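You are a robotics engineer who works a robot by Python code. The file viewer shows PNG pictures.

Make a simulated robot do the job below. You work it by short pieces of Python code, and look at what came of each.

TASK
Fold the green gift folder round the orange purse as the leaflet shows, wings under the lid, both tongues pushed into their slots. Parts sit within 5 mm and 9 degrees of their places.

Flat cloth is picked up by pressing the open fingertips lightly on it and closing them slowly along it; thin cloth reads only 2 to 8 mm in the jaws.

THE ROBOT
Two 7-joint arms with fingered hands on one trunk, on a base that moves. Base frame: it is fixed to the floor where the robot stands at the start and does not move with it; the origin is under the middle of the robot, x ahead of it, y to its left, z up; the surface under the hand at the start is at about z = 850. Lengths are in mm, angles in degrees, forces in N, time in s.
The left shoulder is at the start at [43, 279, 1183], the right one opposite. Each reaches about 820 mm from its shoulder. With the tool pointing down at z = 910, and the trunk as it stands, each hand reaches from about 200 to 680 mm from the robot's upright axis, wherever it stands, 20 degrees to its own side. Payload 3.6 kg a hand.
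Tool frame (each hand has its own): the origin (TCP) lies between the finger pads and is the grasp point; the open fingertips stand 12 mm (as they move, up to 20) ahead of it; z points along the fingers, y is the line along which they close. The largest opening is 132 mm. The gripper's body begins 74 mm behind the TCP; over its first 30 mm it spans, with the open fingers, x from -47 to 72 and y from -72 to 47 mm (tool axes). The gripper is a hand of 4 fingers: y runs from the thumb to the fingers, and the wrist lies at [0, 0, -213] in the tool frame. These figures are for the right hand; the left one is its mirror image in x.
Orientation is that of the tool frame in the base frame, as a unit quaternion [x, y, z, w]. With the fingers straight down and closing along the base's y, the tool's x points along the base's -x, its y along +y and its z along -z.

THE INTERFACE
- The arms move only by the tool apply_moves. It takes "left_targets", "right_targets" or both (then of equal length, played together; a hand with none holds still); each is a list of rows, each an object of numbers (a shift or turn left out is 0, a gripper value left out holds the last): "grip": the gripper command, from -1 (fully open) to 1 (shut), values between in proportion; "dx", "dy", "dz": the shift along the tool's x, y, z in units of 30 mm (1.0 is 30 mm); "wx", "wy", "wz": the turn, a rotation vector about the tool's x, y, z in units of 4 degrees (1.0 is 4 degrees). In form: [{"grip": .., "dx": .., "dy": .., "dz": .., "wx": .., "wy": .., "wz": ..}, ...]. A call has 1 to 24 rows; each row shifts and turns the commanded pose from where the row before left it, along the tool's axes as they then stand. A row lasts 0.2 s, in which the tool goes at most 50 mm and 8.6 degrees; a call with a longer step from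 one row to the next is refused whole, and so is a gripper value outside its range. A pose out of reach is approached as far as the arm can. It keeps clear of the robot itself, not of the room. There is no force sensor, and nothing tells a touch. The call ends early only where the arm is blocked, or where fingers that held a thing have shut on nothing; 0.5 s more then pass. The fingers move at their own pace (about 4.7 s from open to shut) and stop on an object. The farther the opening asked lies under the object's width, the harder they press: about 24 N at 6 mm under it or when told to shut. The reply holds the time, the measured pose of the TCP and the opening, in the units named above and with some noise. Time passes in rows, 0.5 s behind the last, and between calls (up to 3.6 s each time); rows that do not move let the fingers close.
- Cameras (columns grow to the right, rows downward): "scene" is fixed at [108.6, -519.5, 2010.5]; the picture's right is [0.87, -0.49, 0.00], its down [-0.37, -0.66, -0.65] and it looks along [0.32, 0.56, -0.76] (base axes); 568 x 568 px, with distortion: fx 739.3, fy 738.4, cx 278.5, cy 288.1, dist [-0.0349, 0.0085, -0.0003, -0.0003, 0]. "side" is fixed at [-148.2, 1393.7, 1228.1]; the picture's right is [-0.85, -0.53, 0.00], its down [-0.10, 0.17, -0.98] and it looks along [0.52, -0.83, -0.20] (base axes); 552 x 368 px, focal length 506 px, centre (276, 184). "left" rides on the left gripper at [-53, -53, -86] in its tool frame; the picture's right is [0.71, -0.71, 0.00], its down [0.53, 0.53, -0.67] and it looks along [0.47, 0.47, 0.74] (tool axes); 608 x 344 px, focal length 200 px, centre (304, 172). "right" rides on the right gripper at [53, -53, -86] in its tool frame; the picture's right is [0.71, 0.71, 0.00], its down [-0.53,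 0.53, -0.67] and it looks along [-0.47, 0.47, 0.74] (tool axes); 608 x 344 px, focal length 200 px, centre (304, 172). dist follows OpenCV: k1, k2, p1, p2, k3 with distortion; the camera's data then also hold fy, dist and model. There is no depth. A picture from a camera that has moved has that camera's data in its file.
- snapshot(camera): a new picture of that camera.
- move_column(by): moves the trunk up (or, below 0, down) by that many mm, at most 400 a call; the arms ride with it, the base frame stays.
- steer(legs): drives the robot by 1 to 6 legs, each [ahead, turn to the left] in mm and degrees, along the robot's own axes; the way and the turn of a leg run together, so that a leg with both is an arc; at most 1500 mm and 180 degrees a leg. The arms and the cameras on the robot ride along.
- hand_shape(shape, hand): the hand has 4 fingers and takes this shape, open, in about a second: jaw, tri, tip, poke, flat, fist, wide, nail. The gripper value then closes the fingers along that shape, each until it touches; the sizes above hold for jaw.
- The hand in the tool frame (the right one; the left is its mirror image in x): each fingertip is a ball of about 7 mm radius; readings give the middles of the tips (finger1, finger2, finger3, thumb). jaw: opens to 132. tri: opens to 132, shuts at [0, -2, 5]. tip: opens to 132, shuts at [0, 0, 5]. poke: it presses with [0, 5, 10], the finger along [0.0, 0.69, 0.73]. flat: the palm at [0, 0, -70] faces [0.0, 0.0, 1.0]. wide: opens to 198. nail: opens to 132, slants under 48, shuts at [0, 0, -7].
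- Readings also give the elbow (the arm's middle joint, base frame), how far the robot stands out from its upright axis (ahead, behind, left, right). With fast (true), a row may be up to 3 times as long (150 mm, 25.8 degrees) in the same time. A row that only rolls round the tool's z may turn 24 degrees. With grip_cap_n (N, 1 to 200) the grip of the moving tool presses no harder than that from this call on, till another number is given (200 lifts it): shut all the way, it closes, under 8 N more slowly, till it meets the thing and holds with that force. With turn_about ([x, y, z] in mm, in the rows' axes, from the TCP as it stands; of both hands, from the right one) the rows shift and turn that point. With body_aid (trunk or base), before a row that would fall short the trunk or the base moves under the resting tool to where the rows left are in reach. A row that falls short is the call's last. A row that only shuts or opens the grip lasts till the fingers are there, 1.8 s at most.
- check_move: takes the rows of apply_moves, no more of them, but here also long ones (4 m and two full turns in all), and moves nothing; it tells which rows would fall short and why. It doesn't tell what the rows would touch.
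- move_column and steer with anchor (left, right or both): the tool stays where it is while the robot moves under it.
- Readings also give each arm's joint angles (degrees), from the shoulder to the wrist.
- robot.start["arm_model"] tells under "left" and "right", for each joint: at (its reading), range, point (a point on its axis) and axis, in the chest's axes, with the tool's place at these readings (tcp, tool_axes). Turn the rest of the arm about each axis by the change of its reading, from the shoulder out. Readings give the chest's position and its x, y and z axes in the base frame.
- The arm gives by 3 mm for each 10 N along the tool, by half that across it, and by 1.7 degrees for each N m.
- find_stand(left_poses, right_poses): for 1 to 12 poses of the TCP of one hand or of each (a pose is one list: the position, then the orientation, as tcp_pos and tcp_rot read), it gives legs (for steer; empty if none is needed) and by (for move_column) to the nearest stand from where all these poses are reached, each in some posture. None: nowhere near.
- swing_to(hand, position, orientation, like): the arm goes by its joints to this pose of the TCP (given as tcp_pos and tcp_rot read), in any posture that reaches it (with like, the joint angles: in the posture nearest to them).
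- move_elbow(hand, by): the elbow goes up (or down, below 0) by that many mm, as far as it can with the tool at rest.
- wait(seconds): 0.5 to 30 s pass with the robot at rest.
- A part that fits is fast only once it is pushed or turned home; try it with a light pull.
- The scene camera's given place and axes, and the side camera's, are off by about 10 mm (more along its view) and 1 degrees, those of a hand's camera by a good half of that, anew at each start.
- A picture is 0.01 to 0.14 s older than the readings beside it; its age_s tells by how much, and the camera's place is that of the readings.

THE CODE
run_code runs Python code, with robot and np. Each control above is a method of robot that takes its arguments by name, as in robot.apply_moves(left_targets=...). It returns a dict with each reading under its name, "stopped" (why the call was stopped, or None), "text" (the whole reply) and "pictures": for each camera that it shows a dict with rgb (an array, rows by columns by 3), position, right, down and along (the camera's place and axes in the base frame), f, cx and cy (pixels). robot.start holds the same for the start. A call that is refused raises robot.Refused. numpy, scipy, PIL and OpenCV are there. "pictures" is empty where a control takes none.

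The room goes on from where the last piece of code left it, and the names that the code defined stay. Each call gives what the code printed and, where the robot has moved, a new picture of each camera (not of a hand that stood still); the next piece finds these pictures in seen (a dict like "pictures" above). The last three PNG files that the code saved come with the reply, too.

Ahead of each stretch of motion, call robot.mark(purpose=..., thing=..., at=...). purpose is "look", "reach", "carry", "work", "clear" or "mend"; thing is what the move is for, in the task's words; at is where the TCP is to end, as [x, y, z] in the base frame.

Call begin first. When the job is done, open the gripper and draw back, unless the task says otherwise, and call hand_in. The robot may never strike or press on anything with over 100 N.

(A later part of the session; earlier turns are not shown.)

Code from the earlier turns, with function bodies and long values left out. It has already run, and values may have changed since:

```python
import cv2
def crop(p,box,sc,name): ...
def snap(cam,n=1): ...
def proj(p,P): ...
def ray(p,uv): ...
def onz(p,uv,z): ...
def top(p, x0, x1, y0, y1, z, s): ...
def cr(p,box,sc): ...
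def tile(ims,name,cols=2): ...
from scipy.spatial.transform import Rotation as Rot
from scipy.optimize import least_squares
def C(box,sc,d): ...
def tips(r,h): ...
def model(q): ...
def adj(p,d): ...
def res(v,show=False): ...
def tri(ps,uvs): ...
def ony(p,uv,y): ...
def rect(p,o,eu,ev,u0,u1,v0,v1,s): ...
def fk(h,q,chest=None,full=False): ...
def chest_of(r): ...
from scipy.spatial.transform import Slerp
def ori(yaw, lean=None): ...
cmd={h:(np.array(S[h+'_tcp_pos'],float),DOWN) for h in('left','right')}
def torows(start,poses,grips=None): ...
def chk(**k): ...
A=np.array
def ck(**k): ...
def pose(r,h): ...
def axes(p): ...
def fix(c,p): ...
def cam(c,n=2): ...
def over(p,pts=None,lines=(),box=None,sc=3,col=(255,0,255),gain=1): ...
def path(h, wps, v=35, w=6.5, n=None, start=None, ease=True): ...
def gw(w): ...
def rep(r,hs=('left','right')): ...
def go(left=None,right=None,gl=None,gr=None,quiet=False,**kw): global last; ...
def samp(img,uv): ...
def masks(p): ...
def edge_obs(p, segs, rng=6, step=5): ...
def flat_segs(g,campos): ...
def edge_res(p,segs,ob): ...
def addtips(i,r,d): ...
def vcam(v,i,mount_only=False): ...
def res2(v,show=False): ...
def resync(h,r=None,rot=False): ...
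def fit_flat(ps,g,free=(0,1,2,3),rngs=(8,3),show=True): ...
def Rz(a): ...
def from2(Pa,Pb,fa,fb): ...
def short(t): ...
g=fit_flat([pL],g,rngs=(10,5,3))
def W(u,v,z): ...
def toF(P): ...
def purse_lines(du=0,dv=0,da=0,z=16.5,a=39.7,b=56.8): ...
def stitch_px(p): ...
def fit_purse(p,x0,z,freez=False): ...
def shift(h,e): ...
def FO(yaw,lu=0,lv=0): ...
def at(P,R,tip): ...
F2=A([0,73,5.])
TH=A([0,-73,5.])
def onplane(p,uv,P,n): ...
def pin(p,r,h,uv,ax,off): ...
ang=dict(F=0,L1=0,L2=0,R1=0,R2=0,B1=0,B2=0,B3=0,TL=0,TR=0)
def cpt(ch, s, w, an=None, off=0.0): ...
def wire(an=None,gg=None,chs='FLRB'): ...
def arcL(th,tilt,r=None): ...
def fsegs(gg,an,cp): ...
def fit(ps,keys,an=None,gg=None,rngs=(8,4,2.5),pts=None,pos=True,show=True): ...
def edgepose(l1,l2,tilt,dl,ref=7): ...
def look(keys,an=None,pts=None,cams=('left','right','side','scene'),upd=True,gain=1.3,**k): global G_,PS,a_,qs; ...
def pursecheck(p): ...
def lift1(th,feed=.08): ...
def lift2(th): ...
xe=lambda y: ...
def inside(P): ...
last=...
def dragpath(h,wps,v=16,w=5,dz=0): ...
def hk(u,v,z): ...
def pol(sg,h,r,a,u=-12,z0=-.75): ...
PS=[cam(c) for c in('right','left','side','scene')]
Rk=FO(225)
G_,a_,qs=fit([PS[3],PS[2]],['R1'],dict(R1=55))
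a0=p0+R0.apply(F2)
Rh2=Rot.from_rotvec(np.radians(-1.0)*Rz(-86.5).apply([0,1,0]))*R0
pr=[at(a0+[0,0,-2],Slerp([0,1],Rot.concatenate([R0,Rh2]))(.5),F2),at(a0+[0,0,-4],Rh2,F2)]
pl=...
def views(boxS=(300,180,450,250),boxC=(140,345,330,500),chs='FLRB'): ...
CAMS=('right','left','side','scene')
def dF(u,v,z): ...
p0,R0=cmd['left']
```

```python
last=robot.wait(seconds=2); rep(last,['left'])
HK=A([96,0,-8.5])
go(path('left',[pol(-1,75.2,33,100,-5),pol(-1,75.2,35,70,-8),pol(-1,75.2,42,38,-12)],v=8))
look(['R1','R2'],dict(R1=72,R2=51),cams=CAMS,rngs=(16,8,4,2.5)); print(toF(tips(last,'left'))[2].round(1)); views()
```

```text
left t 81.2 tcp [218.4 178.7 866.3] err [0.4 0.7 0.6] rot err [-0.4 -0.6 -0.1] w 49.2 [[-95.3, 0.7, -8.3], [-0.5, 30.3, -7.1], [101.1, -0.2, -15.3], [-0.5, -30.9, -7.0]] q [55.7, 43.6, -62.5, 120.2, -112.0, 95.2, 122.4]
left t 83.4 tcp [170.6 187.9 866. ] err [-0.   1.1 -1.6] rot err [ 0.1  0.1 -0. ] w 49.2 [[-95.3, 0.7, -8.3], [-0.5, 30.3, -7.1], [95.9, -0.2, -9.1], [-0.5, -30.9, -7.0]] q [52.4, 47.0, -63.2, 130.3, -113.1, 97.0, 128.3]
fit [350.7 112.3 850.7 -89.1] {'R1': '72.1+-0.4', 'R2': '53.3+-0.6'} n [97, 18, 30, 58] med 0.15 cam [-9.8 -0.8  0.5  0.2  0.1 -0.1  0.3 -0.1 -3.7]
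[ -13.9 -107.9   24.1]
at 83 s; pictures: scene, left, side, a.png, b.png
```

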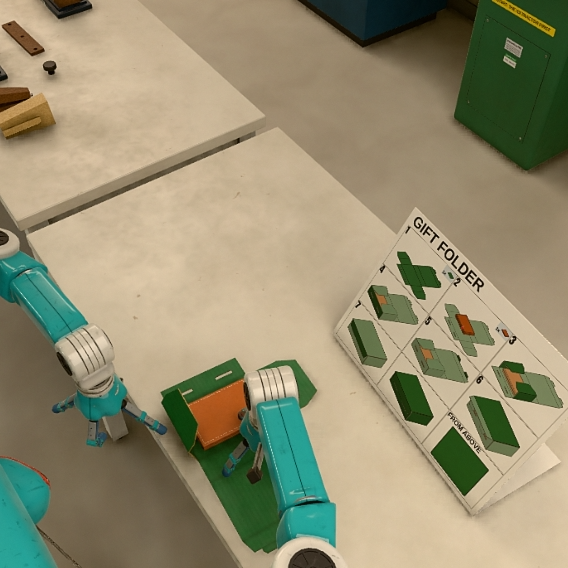

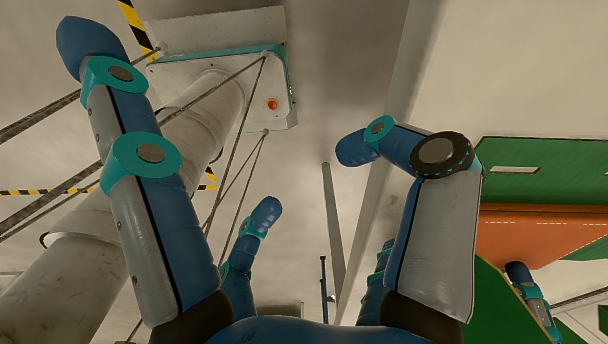

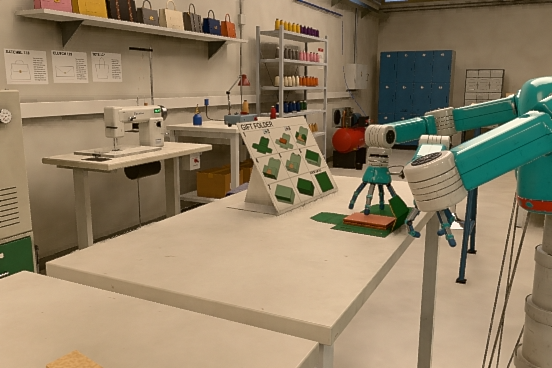

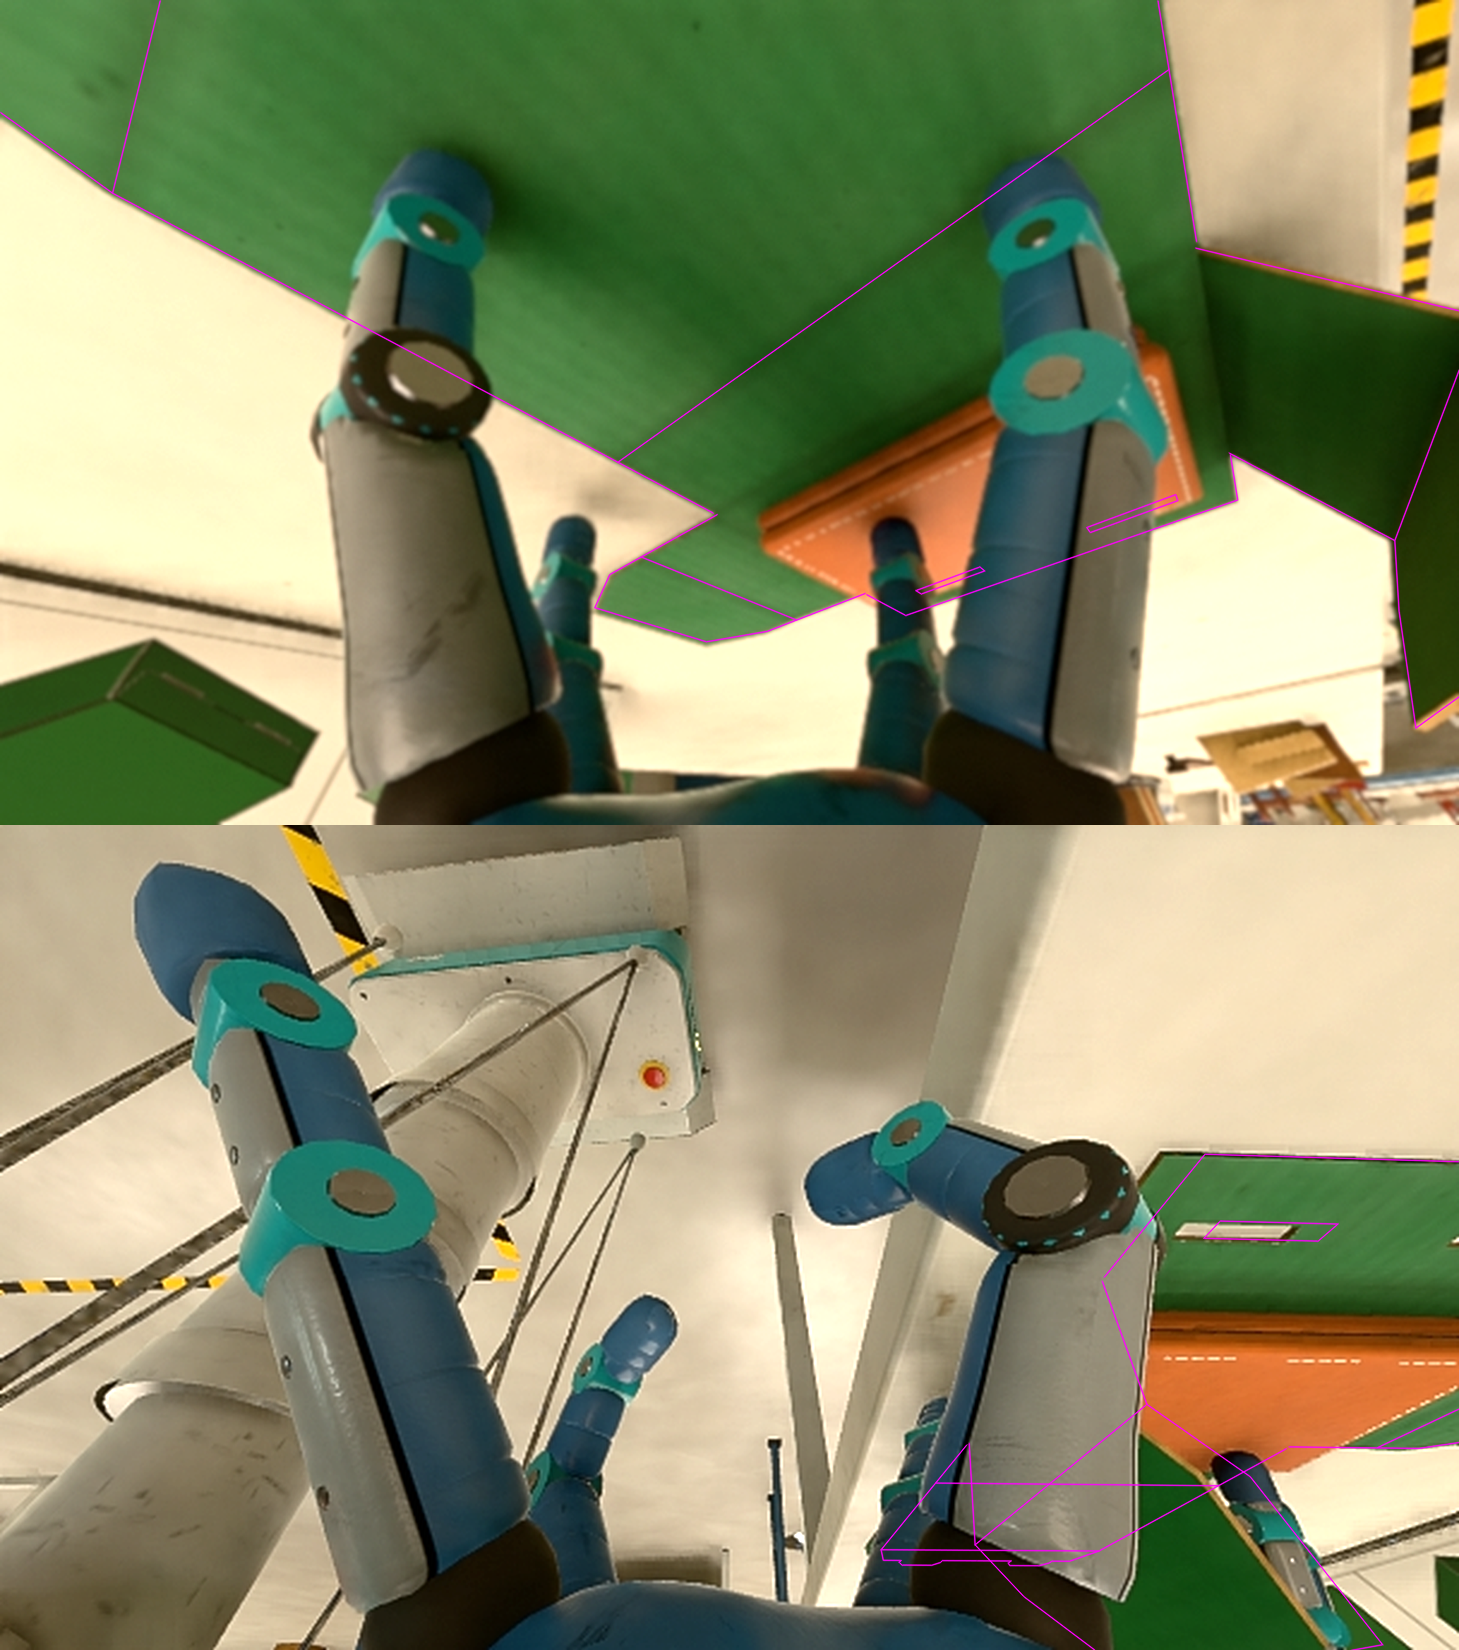

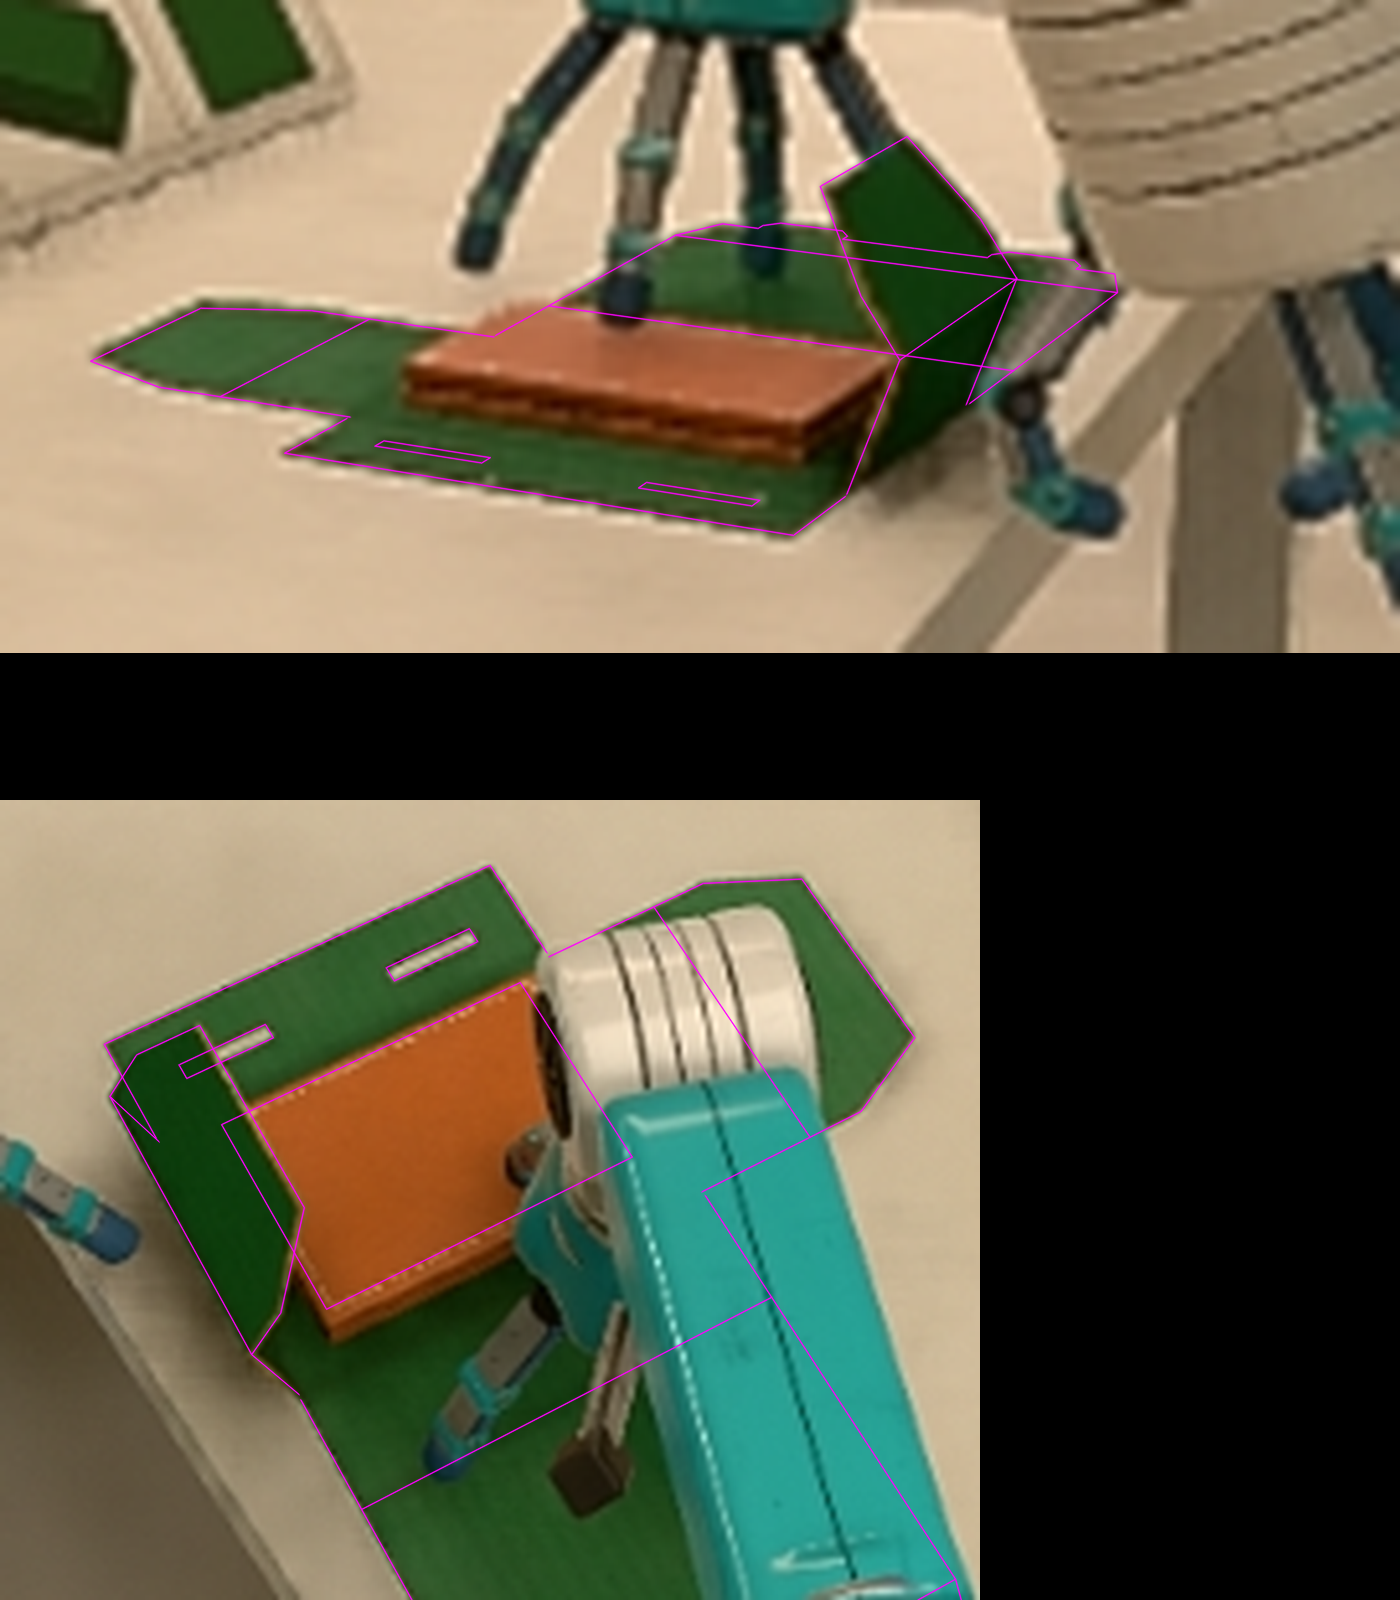

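```python
def wingball(t1,t2,d,n=7.9):
    a=np.radians(t1);f=np.radians(t1+t2)
    return 75.2+42.5*np.cos(a)+d*np.cos(f)+n*np.sin(f), -.75+42.5*np.sin(a)+d*np.sin(f)-n*np.cos(f)
def hkd(u,v,z,k): return at(W(u,v,z),Rk,A([96,-.2,-9])+k*A([5.5,0,-6]))
wp=[]
for t1,t2,d,n,k in((72,53,20,22,0),(72,53,33,10,0),(84,68,32,8.4,.3),(88,85,30,7.9,.7),(82,105,28,7.9,1)):
    r,z=wingball(t1,t2,d,n); wp.append(hkd(-5,-r,z,k)); print(round(r),round(z))
pl=path('left',wp,v=8); t=ck(left=pl); print(t)
if t.startswith('every'):
    robot.mark(purpose='work',thing='near wing: press it down over the purse to set its crease',at=[float(x) for x in pl[-1][0]])
    go(pl); look(['R1','R2'],dict(R1=84,R2=103),cams=CAMS,rngs=(16,8,4,2.5),pos=False); print(toF(tips(last,'left'))[2].round(1)); views()
```

```text
95 69
78 72
55 64
48 53
52 46
every row is in reach
left t 87.5 tcp [222.6 184.6 882.4] err [0.6 1.1 0.9] rot err [ 0.  -0.3 -0.3] w 49.2 [[-95.3, 0.7, -8.3], [-0.5, 30.3, -7.1], [97.1, 0.8, -9.9], [-0.5, -30.9, -7.0]] q [59.8, 45.9, -64.3, 120.4, -107.9, 93.7, 122.9]
fit [350.7 112.7 850.8 -89.1] {'R1': '64.5+-0.5', 'R2': '122.6+-0.5'} n [74, 65, 29, 56] med 0.16 cam [-0.5  0.3 -0.6  0.2  0.1 -0.2  0.3 -0.1 -3.1]
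[ -7.5 -56.1  41.8]
at 88 s; pictures: scene, left, side, a.png, b.png
```

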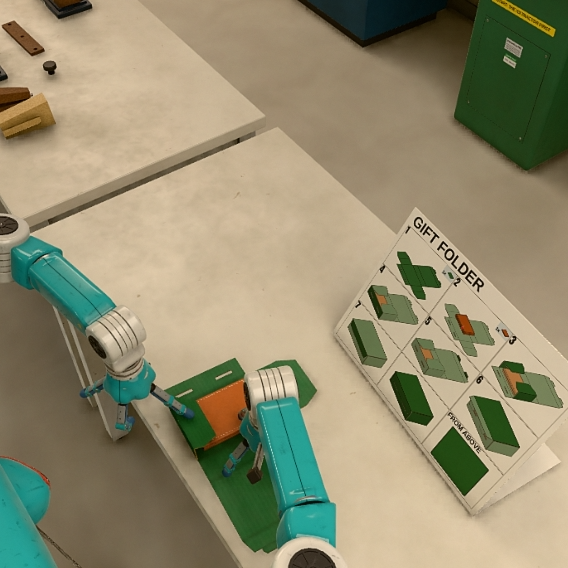

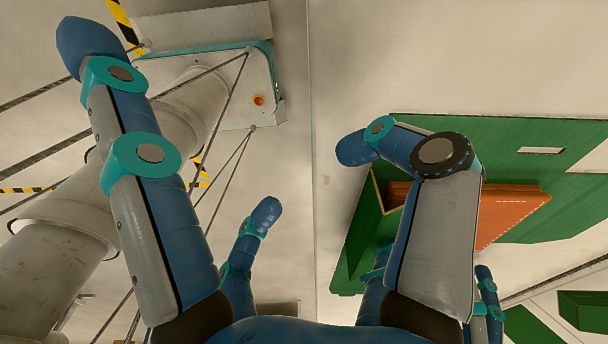

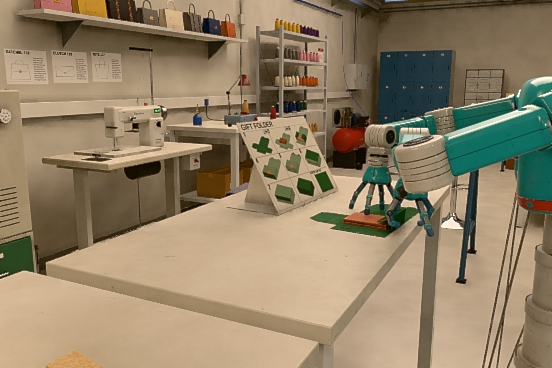

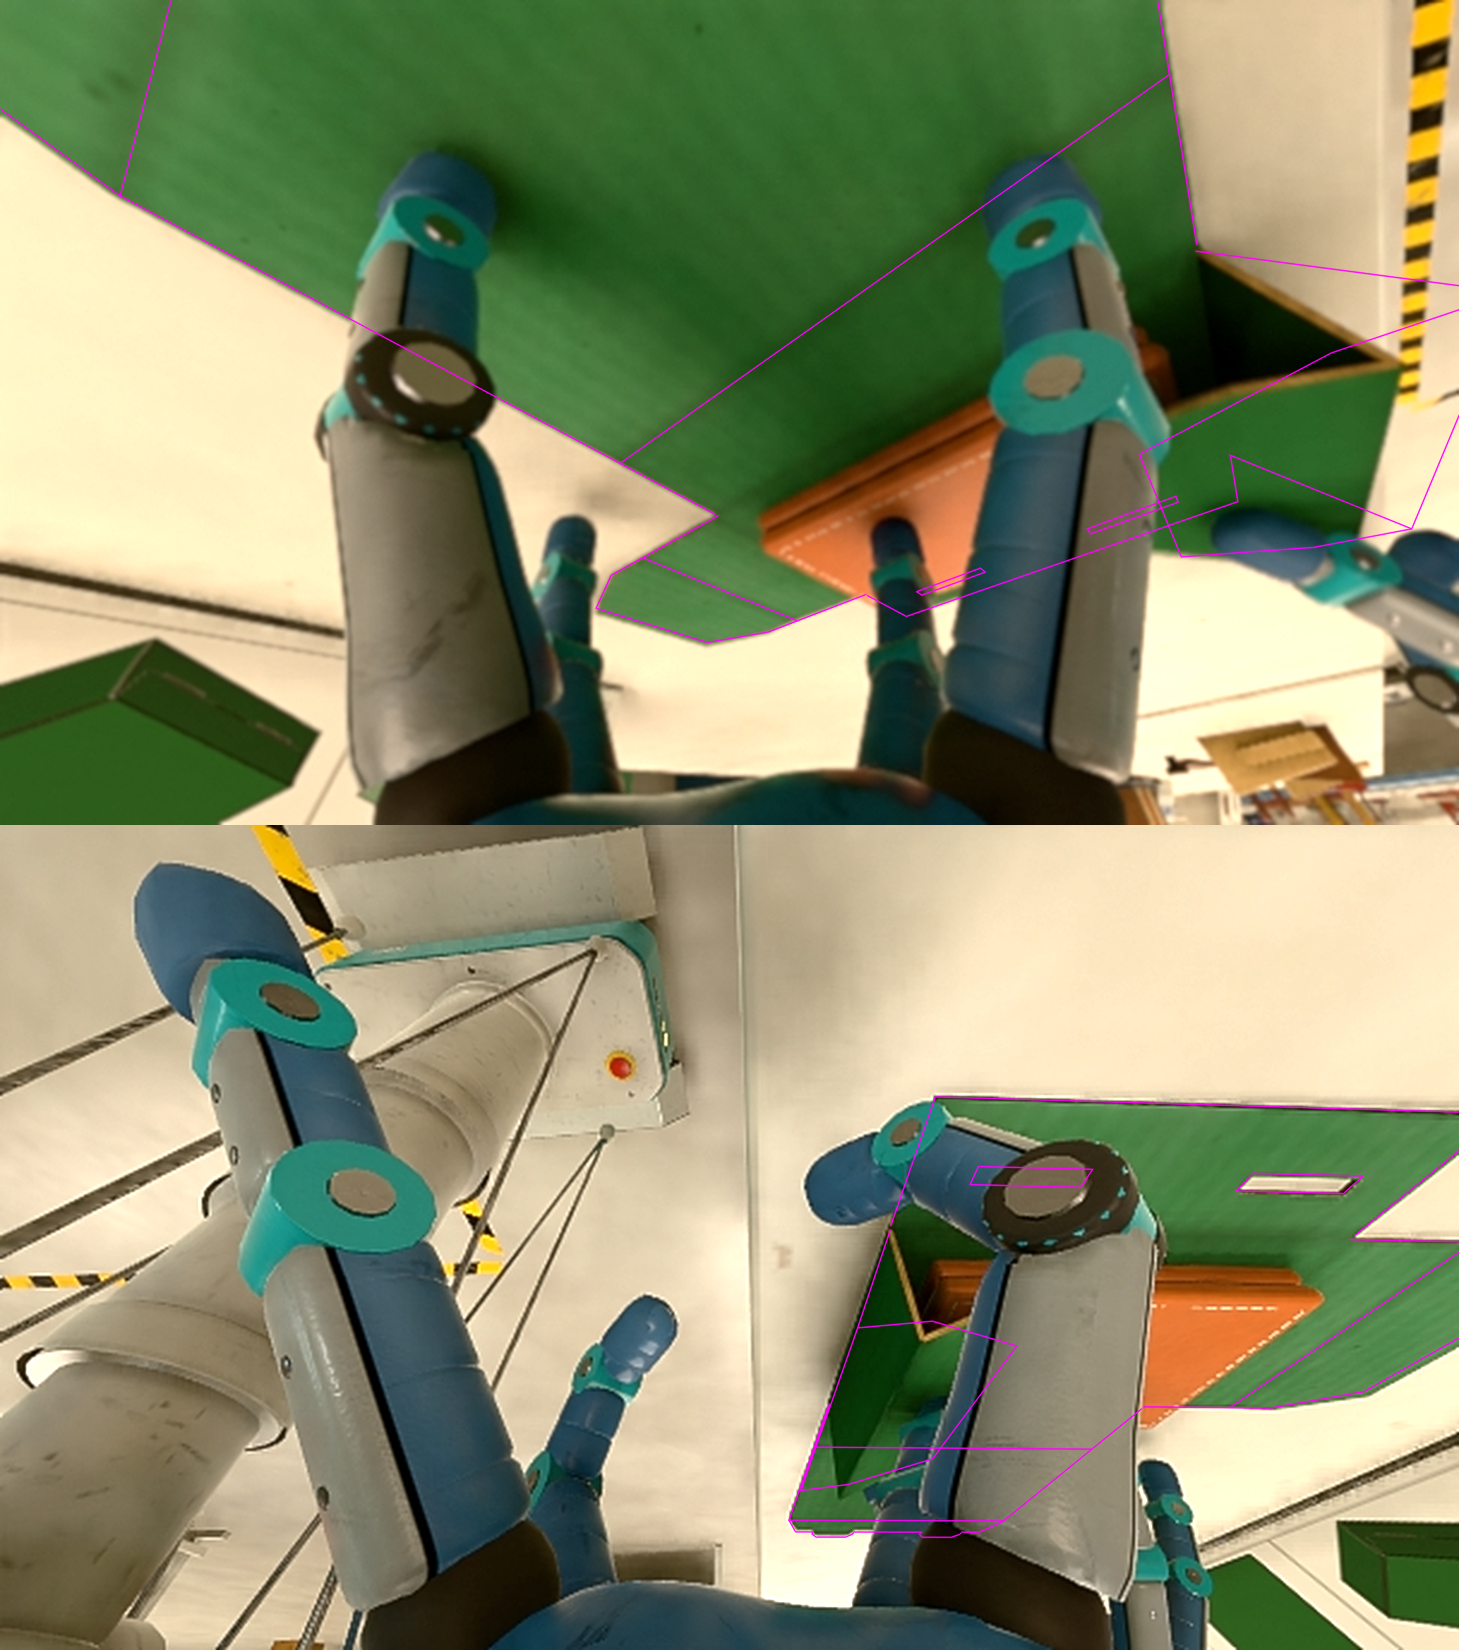

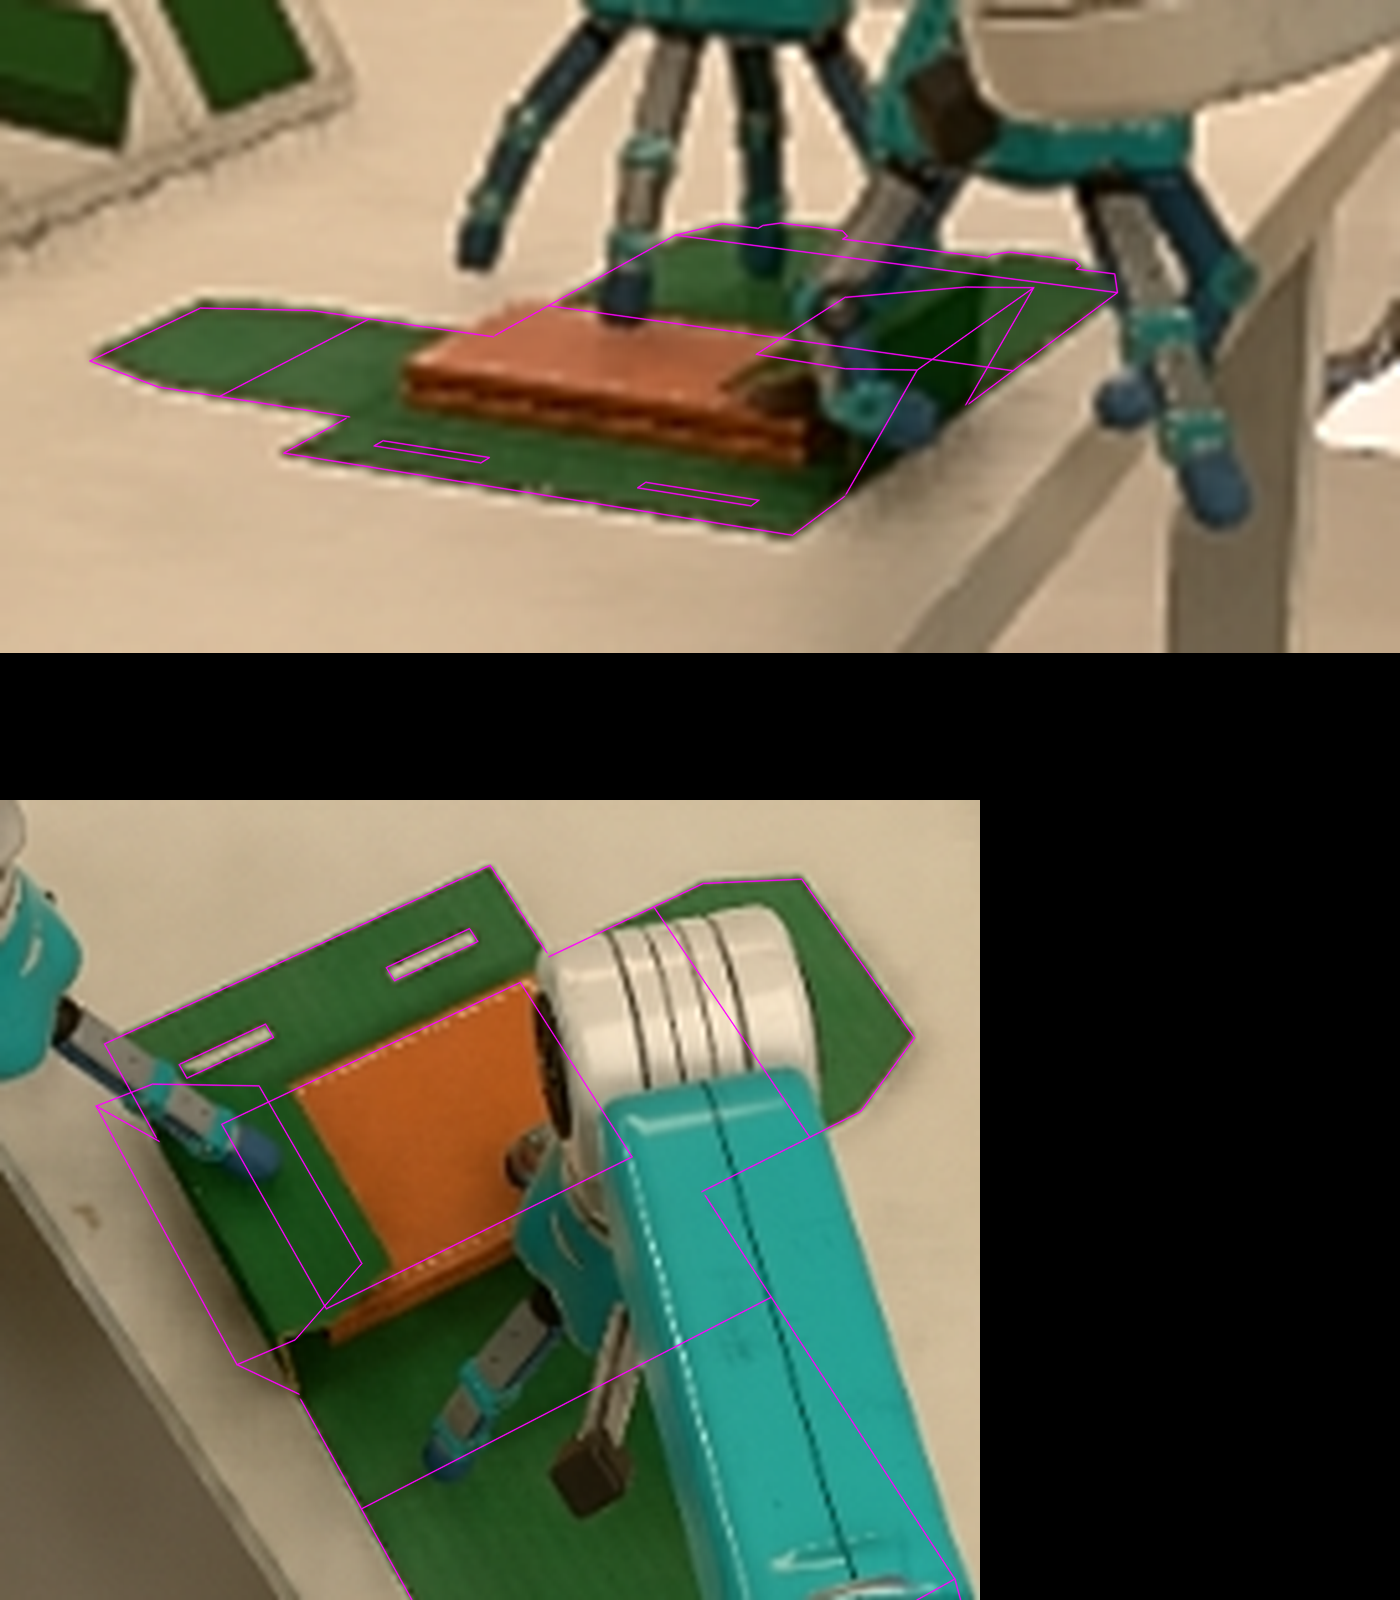

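```python
def tan_px(p):
    f=p['rgb'].astype(float); r,gn_,b=f[...,0],f[...,1],f[...,2]; green,table,_=masks(p)
    org=cv2.dilate(((r>1.75*gn_)&(r>60)).astype(np.uint8),np.ones((5,5)))>0
    m=(r>0.95*gn_)&(r<1.7*gn_)&(b<0.55*gn_)&(r>28)&(r<190)&~org&(cv2.dilate(cv2.erode(((gn_>1.25*r)&(gn_>1.3*b)&(gn_>20)).astype(np.uint8),np.ones((2,2))),np.ones((9,9)))>0)
    y,x=np.nonzero(m); return np.c_[x+.5,y+.5]
def tan_res(p,uv,an,gg):
    a=[];b=[]
    for L in wire(an,gg):
        if len(L)==2: continue
        ok=(L-p['position'])@p['along']>5; u=proj(p,L); k=ok[:-1]&ok[1:]; a.append(u[:-1][k]); b.append(u[1:][k])
    a=np.concatenate(a);d=np.concatenate(b)-a; w=uv[:,None]-a; t=np.clip((w*d).sum(-1)/((d*d).sum(-1)+1e-9),0,1)
    return np.sqrt(((w-t[...,None]*d)**2).sum(-1).min(1)+.3)
def fit(ps,keys,an=None,gg=None,rngs=(6,3.5,2.5),pts=None,pos=True,show=True):
    an={**ang,**(an or {})}; gg=np.array((g if gg is None else gg)[:4]); g_0=gg.copy(); nk=len(keys)
    x=np.r_[gg,[an[k] for k in keys],np.zeros(3*(len(ps)-1))]; xa=x[4:4+nk].copy()
    TP=[tan_px(p) if p['f']<300 else np.zeros((0,2)) for p in ps]
    def un(x):
        qs=[ps[0]]+[adj(p,np.r_[x[4+nk+3*i:][:3],0,0,0]) for i,p in enumerate(ps[1:])]
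        return x[:4],{**an,**dict(zip(keys,x[4:]))},qs
    for rng in (((0,) if pts else ())+tuple(rngs)):
        G_,a_,qs=un(x); E=[edge_obs(q,fsegs(G_,a_,q['position']),rng=rng*(1 if q['f']<300 else .5)+.5) if rng else [] for q in qs]
        TT=[t[tan_res(q,t,a_,G_)<rng*1.3] if len(t) else t for q,t in zip(qs,TP)]; TT=[t[::max(1,len(t)//120)] for t in TT]
        rob=(lambda r:np.sign(r)*np.sqrt(np.log1p(r*r))) if rng<3 else (lambda r:np.sign(r)*np.sqrt(2*(np.sqrt(1+r*r)-1)))
        def f(x):
            G_,a_,qs=un(x); r=[rob(edge_res(q,fsegs(G_,a_,q['position']),e)/.5) for q,e in zip(qs,E) if e]
            r+=[rob(tan_res(q,t,a_,G_)/1.5) for q,t in zip(qs,TT) if len(t)]
            for i,c,s,w,uv in pts or []: r.append((proj(qs[i],G_[:3]+Rz(G_[3]).apply(cpt(c,s,w,a_)))[0]-uv)/.6)
            return np.concatenate(r+[x[4+nk:]/1.0,(x[:4]-g_0)/([6,6,1,3] if pos else [.3,.3,.3,.1]),(x[4:4+nk]-xa)/20])
        s=least_squares(f,x,max_nfev=20); x=s.x
    G_,a_,qs=un(x); sd=np.sqrt(np.diag(np.linalg.pinv(s.jac.T@s.jac)))
    if show: print('fit',G_.round(1),{k:'%.1f+-%.1f'%(a_[k],e) for k,e in zip(keys,sd[4:])},'n',[len(e) for e in E],[len(t) for t in TT],'med',(np.median(abs(s.fun))).round(2),'cam',x[4+nk:].round(1))
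    return G_,a_,qs
def refit(keys,an=None,pts=None,**k):
    global G_,a_,qs
    G_,a_,qs=fit(PS,keys,an,pts=pts,**k); g[:4]=G_; ang.update(a_)
    tile([over(q,lines=wire(a_,G_),sc=2.4,gain=1.3) for q in qs[:2]],'a.png',1)
refit(['R1','R2'],dict(R1=85,R2=112),pts=[(0,'R',117.7,54.2,(1395/2.4,366/2.4)),(1,'R',117.7,-54.2,(922/2.4,513/2.4)),(3,'R',169.5,-38.3,(140+287/5.16,345+290/5.16)),(3,'R',169.5,38.3,(140+393/5.16,345+470/5.16))],pos=False)
print(cpt('R',169.5,0))
```

```text
fit [350.9 113.1 850.9 -89.2] {'R1': '87.0+-0.2', 'R2': '115.6+-0.3'} n [75, 60, 28, 57] [170, 159, 0, 0] med 0.51 cam [-0.1  0.7 -0.5  0.3  0.1 -0.2  0.2 -0.6 -1.1]
[  0.         -29.60621359  21.76572885]
at 88 s; pictures: a.png
```

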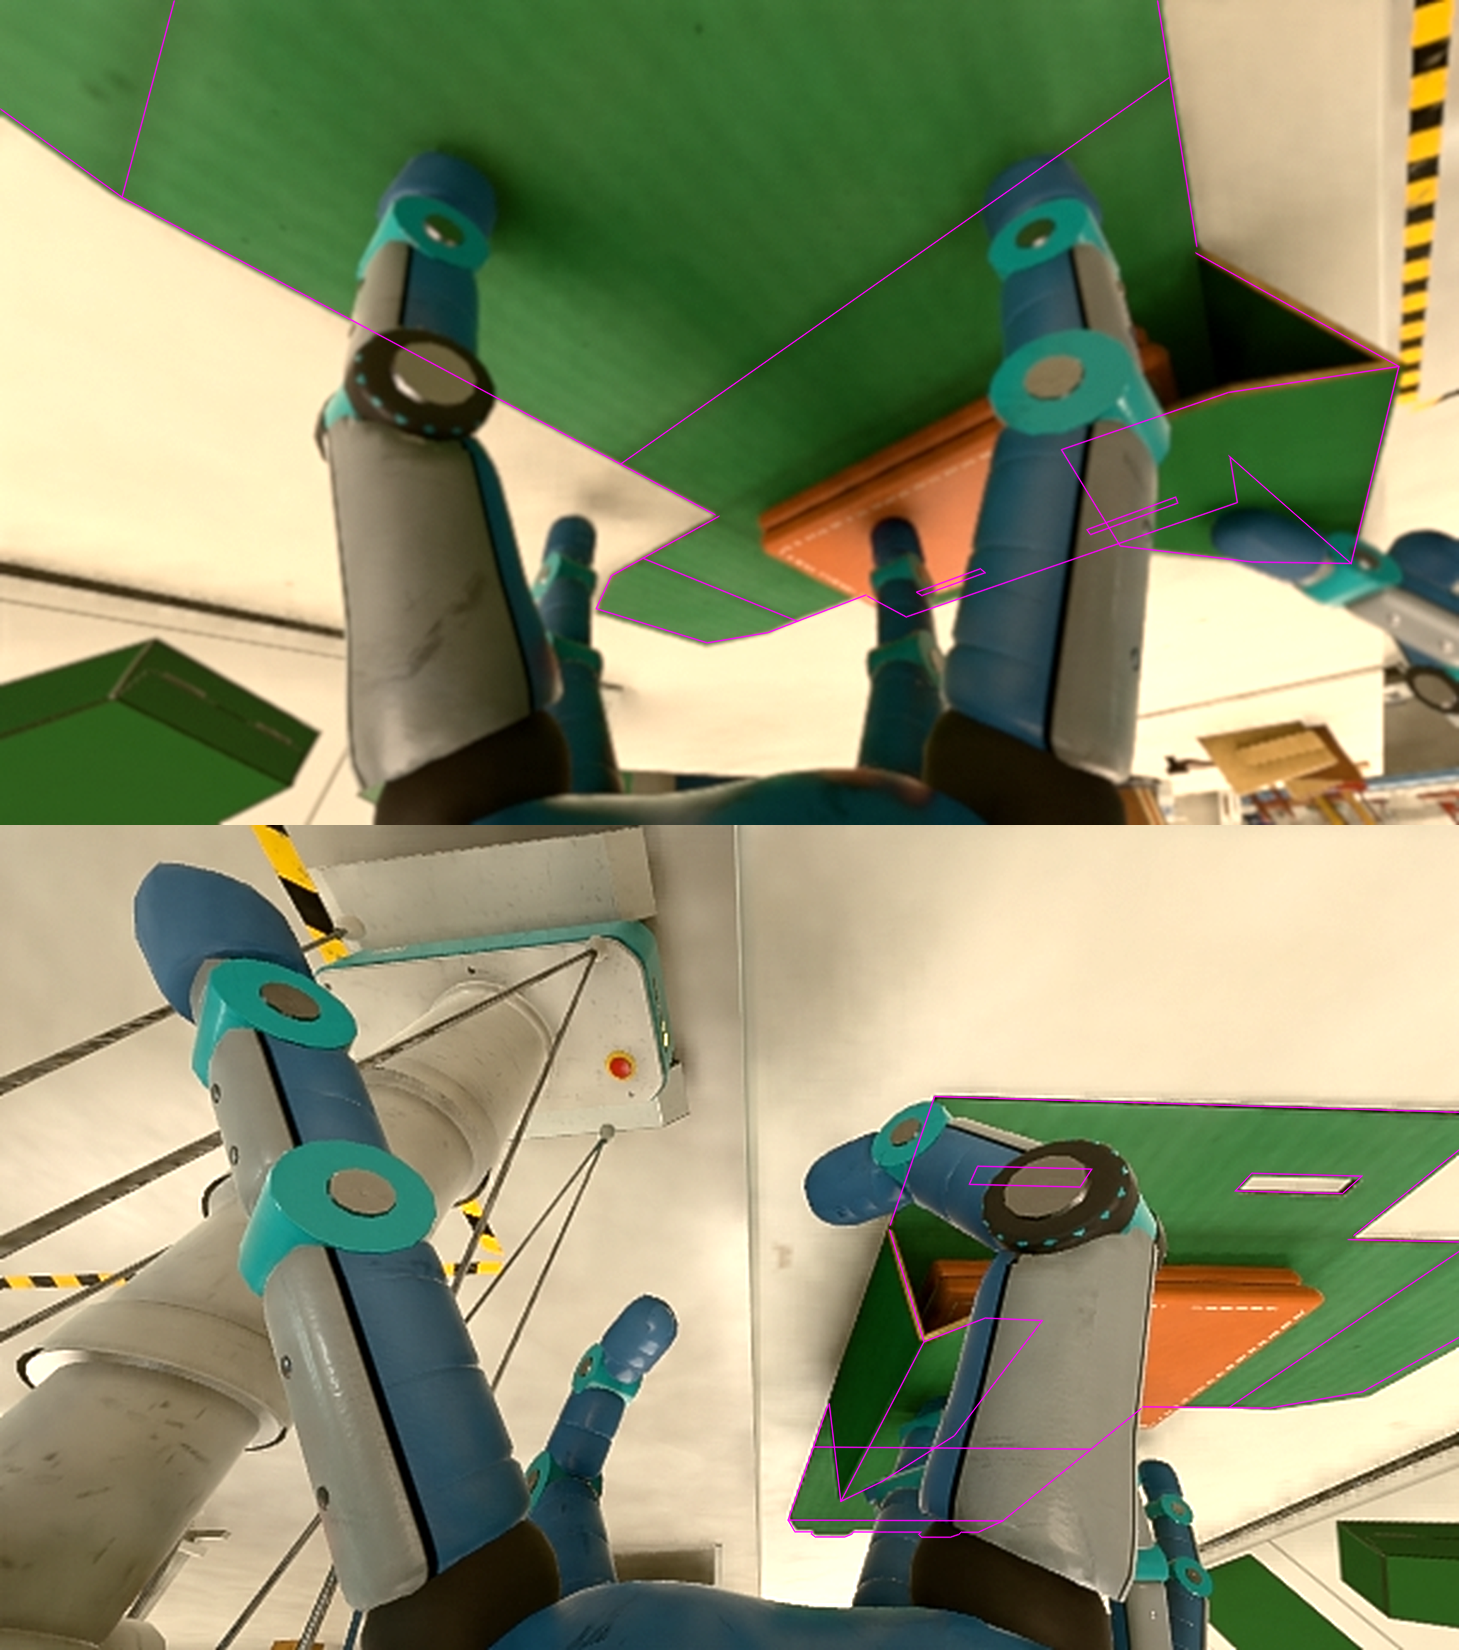

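```python
b0=A(wingball(87,115.6,20)); p0,R0=cmd['left']
wp=[]
for t1,t2 in((79,123.5),(71,131)):
    d=A(wingball(t1,t2,20))-b0; wp.append((p0+dF(0,-d[0],d[1]),R0)); print(d)
go(path('left',wp,n=5))
look(['R1','R2'],dict(R1=72,R2=130),cams=CAMS,pos=False); print(cpt('R',169.5,0))
```

```text
[ 5.88445179 -0.68507453]
[11.60943664 -2.03204944]
left t 89.6 tcp [211.4 184.5 879.1] err [ 1.   1.2 -0.4] rot err [ 0.1 -0.1  0.1] w 49.2 [[-95.3, 0.7, -8.3], [-0.5, 30.3, -7.1], [101.8, 1.0, -15.1], [-0.5, -30.9, -7.0]] q [58.9, 46.4, -64.6, 122.5, -108.6, 93.9, 124.5]
fit [350.9 113.  851.  -89.2] {'R1': '77.8+-0.4', 'R2': '115.8+-0.4'} n [79, 51, 28, 59] [123, 141, 0, 0] med 0.47 cam [ 0.9  0.7 -0.1  0.3  0.1 -0.1  0.  -0.7 -1.1]
[  0.         -33.84512382  28.62910914]
at 90 s; pictures: scene, left, side, a.png
```

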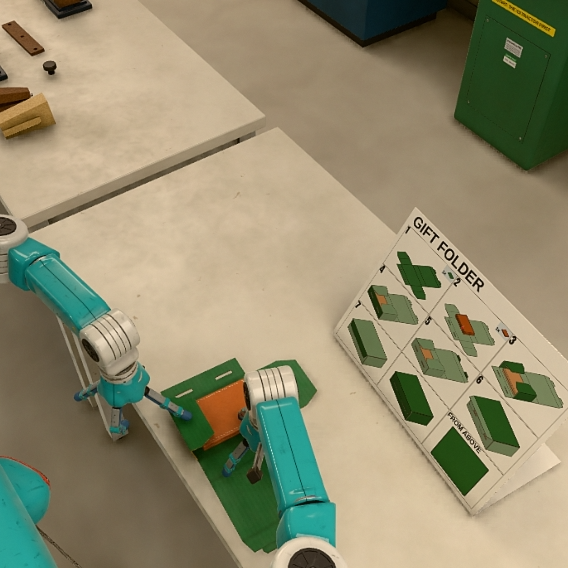

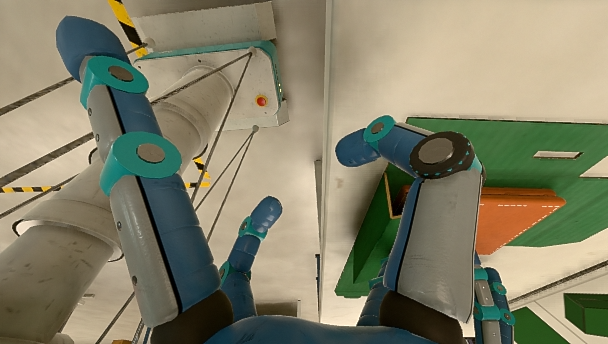

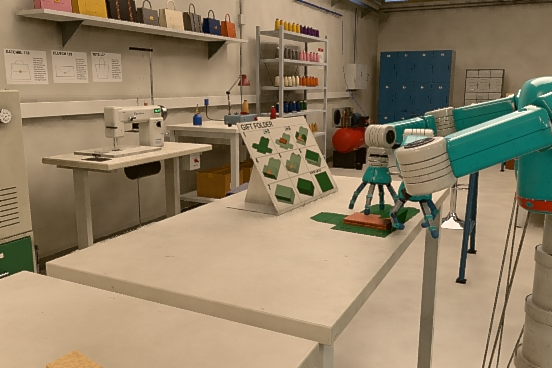

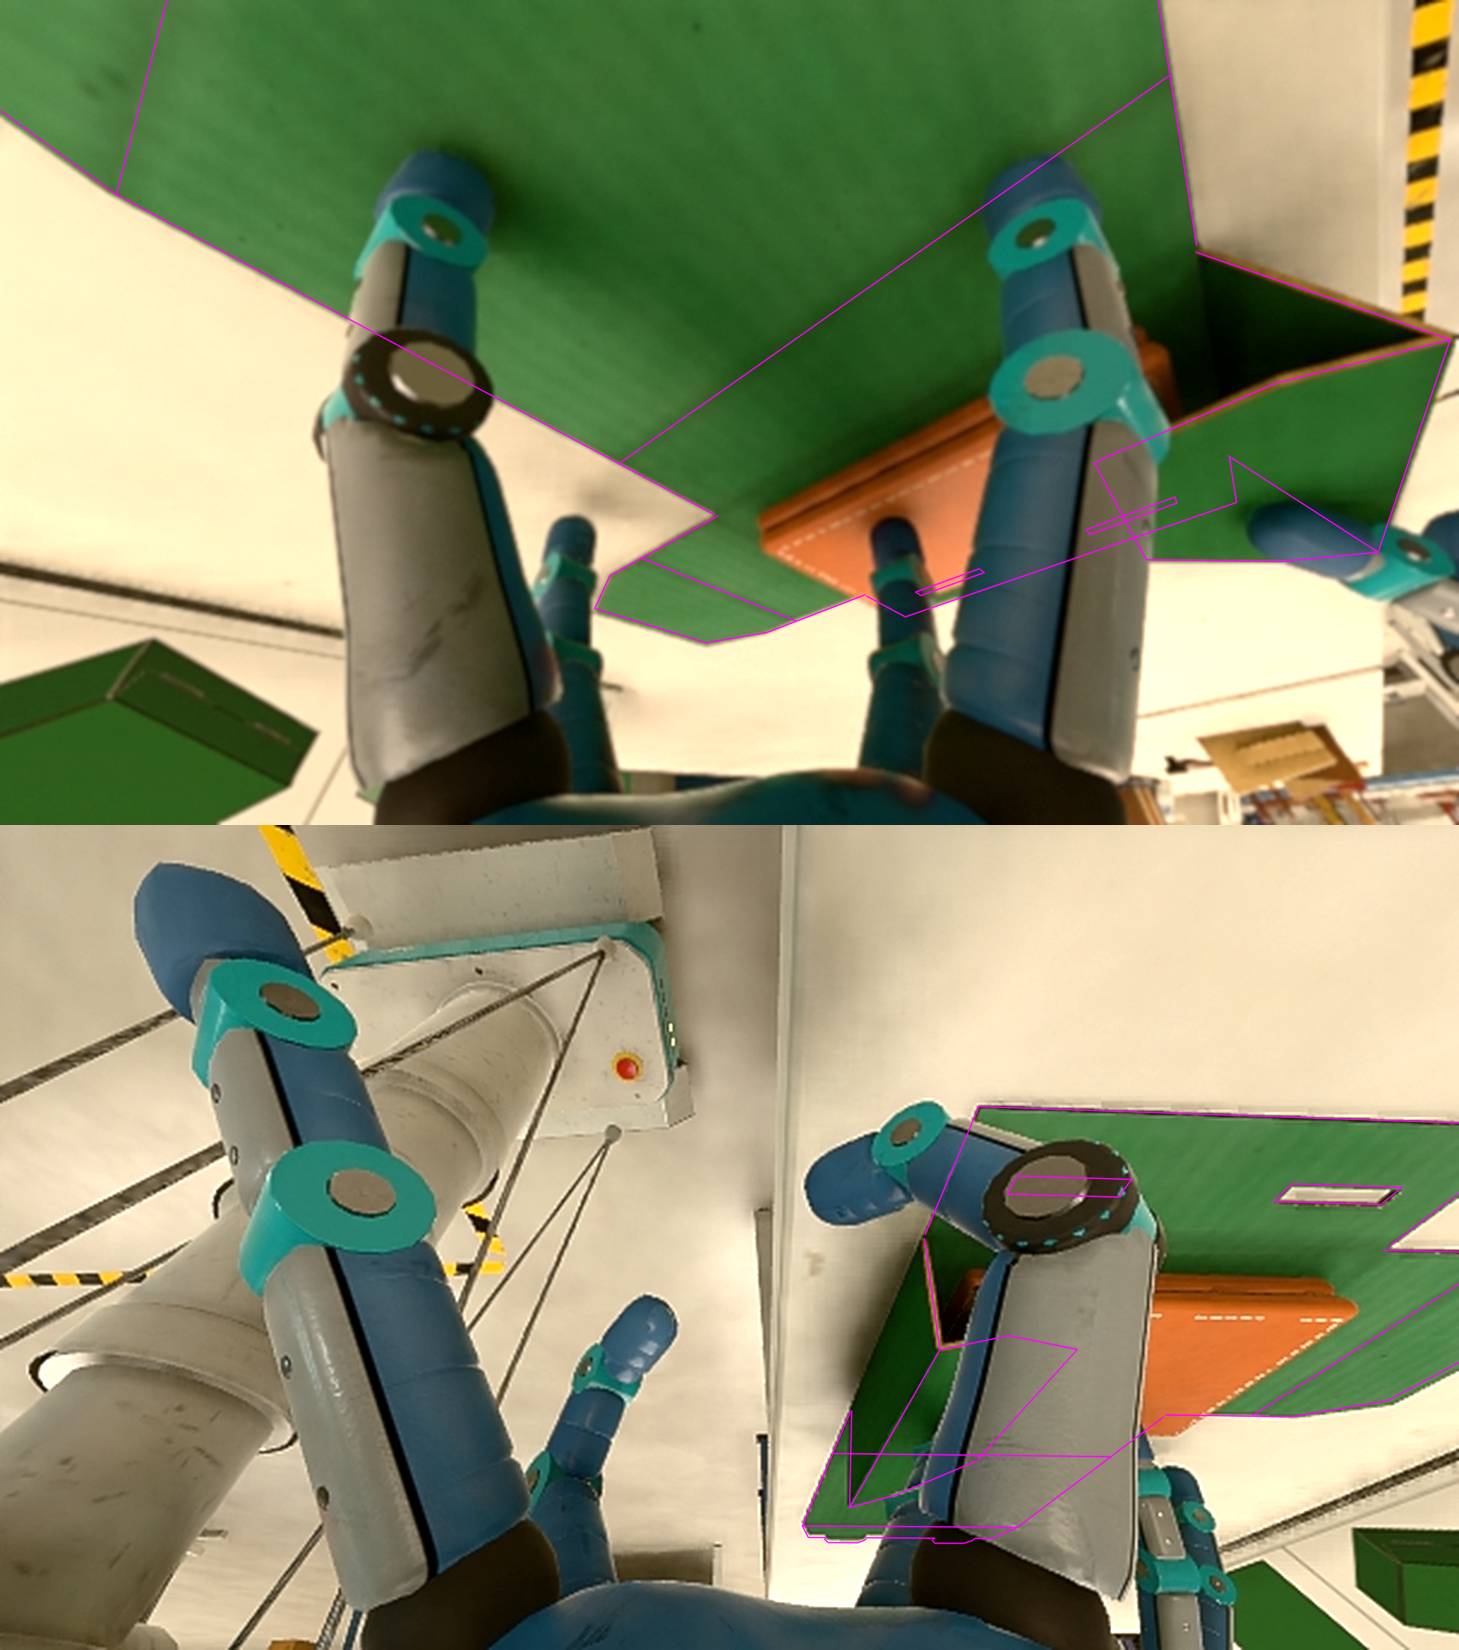

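```python
d=A(wingball(71,131,20))-A(wingball(77.8,115.8,20)); print(d); p0,R0=cmd['left']
go(path('left',[(p0+dF(0,-d[0]+.5,d[1]-1.2),R0)],n=4))
look(['R1','R2'],dict(R1=71,R2=130),cams=CAMS,pos=False); print(cpt('R',169.5,0))
```

```text
[ 4.64911624 -4.4986651 ]
left t 90.9 tcp [205.6 184.2 873.8] err [-0.6  0.9  0. ] rot err [-0.1 -0.2 -0. ] w 49.2 [[-95.3, 0.7, -8.3], [-0.5, 30.3, -7.1], [101.2, -0.2, -14.1], [-0.5, -30.9, -7.0]] q [58.2, 46.4, -65.1, 123.3, -109.6, 93.6, 125.1]
fit [350.9 113.  851.  -89.2] {'R1': '70.5+-0.4', 'R2': '135.3+-0.3'} n [83, 43, 29, 58] [121, 140, 0, 0] med 0.45 cam [ 2.   1.1 -0.4  0.2  0.1 -0.1  0.  -0.7 -1.2]
[  0.         -42.76295564  16.79389774]
at 91 s; pictures: scene, left, side, a.png
```

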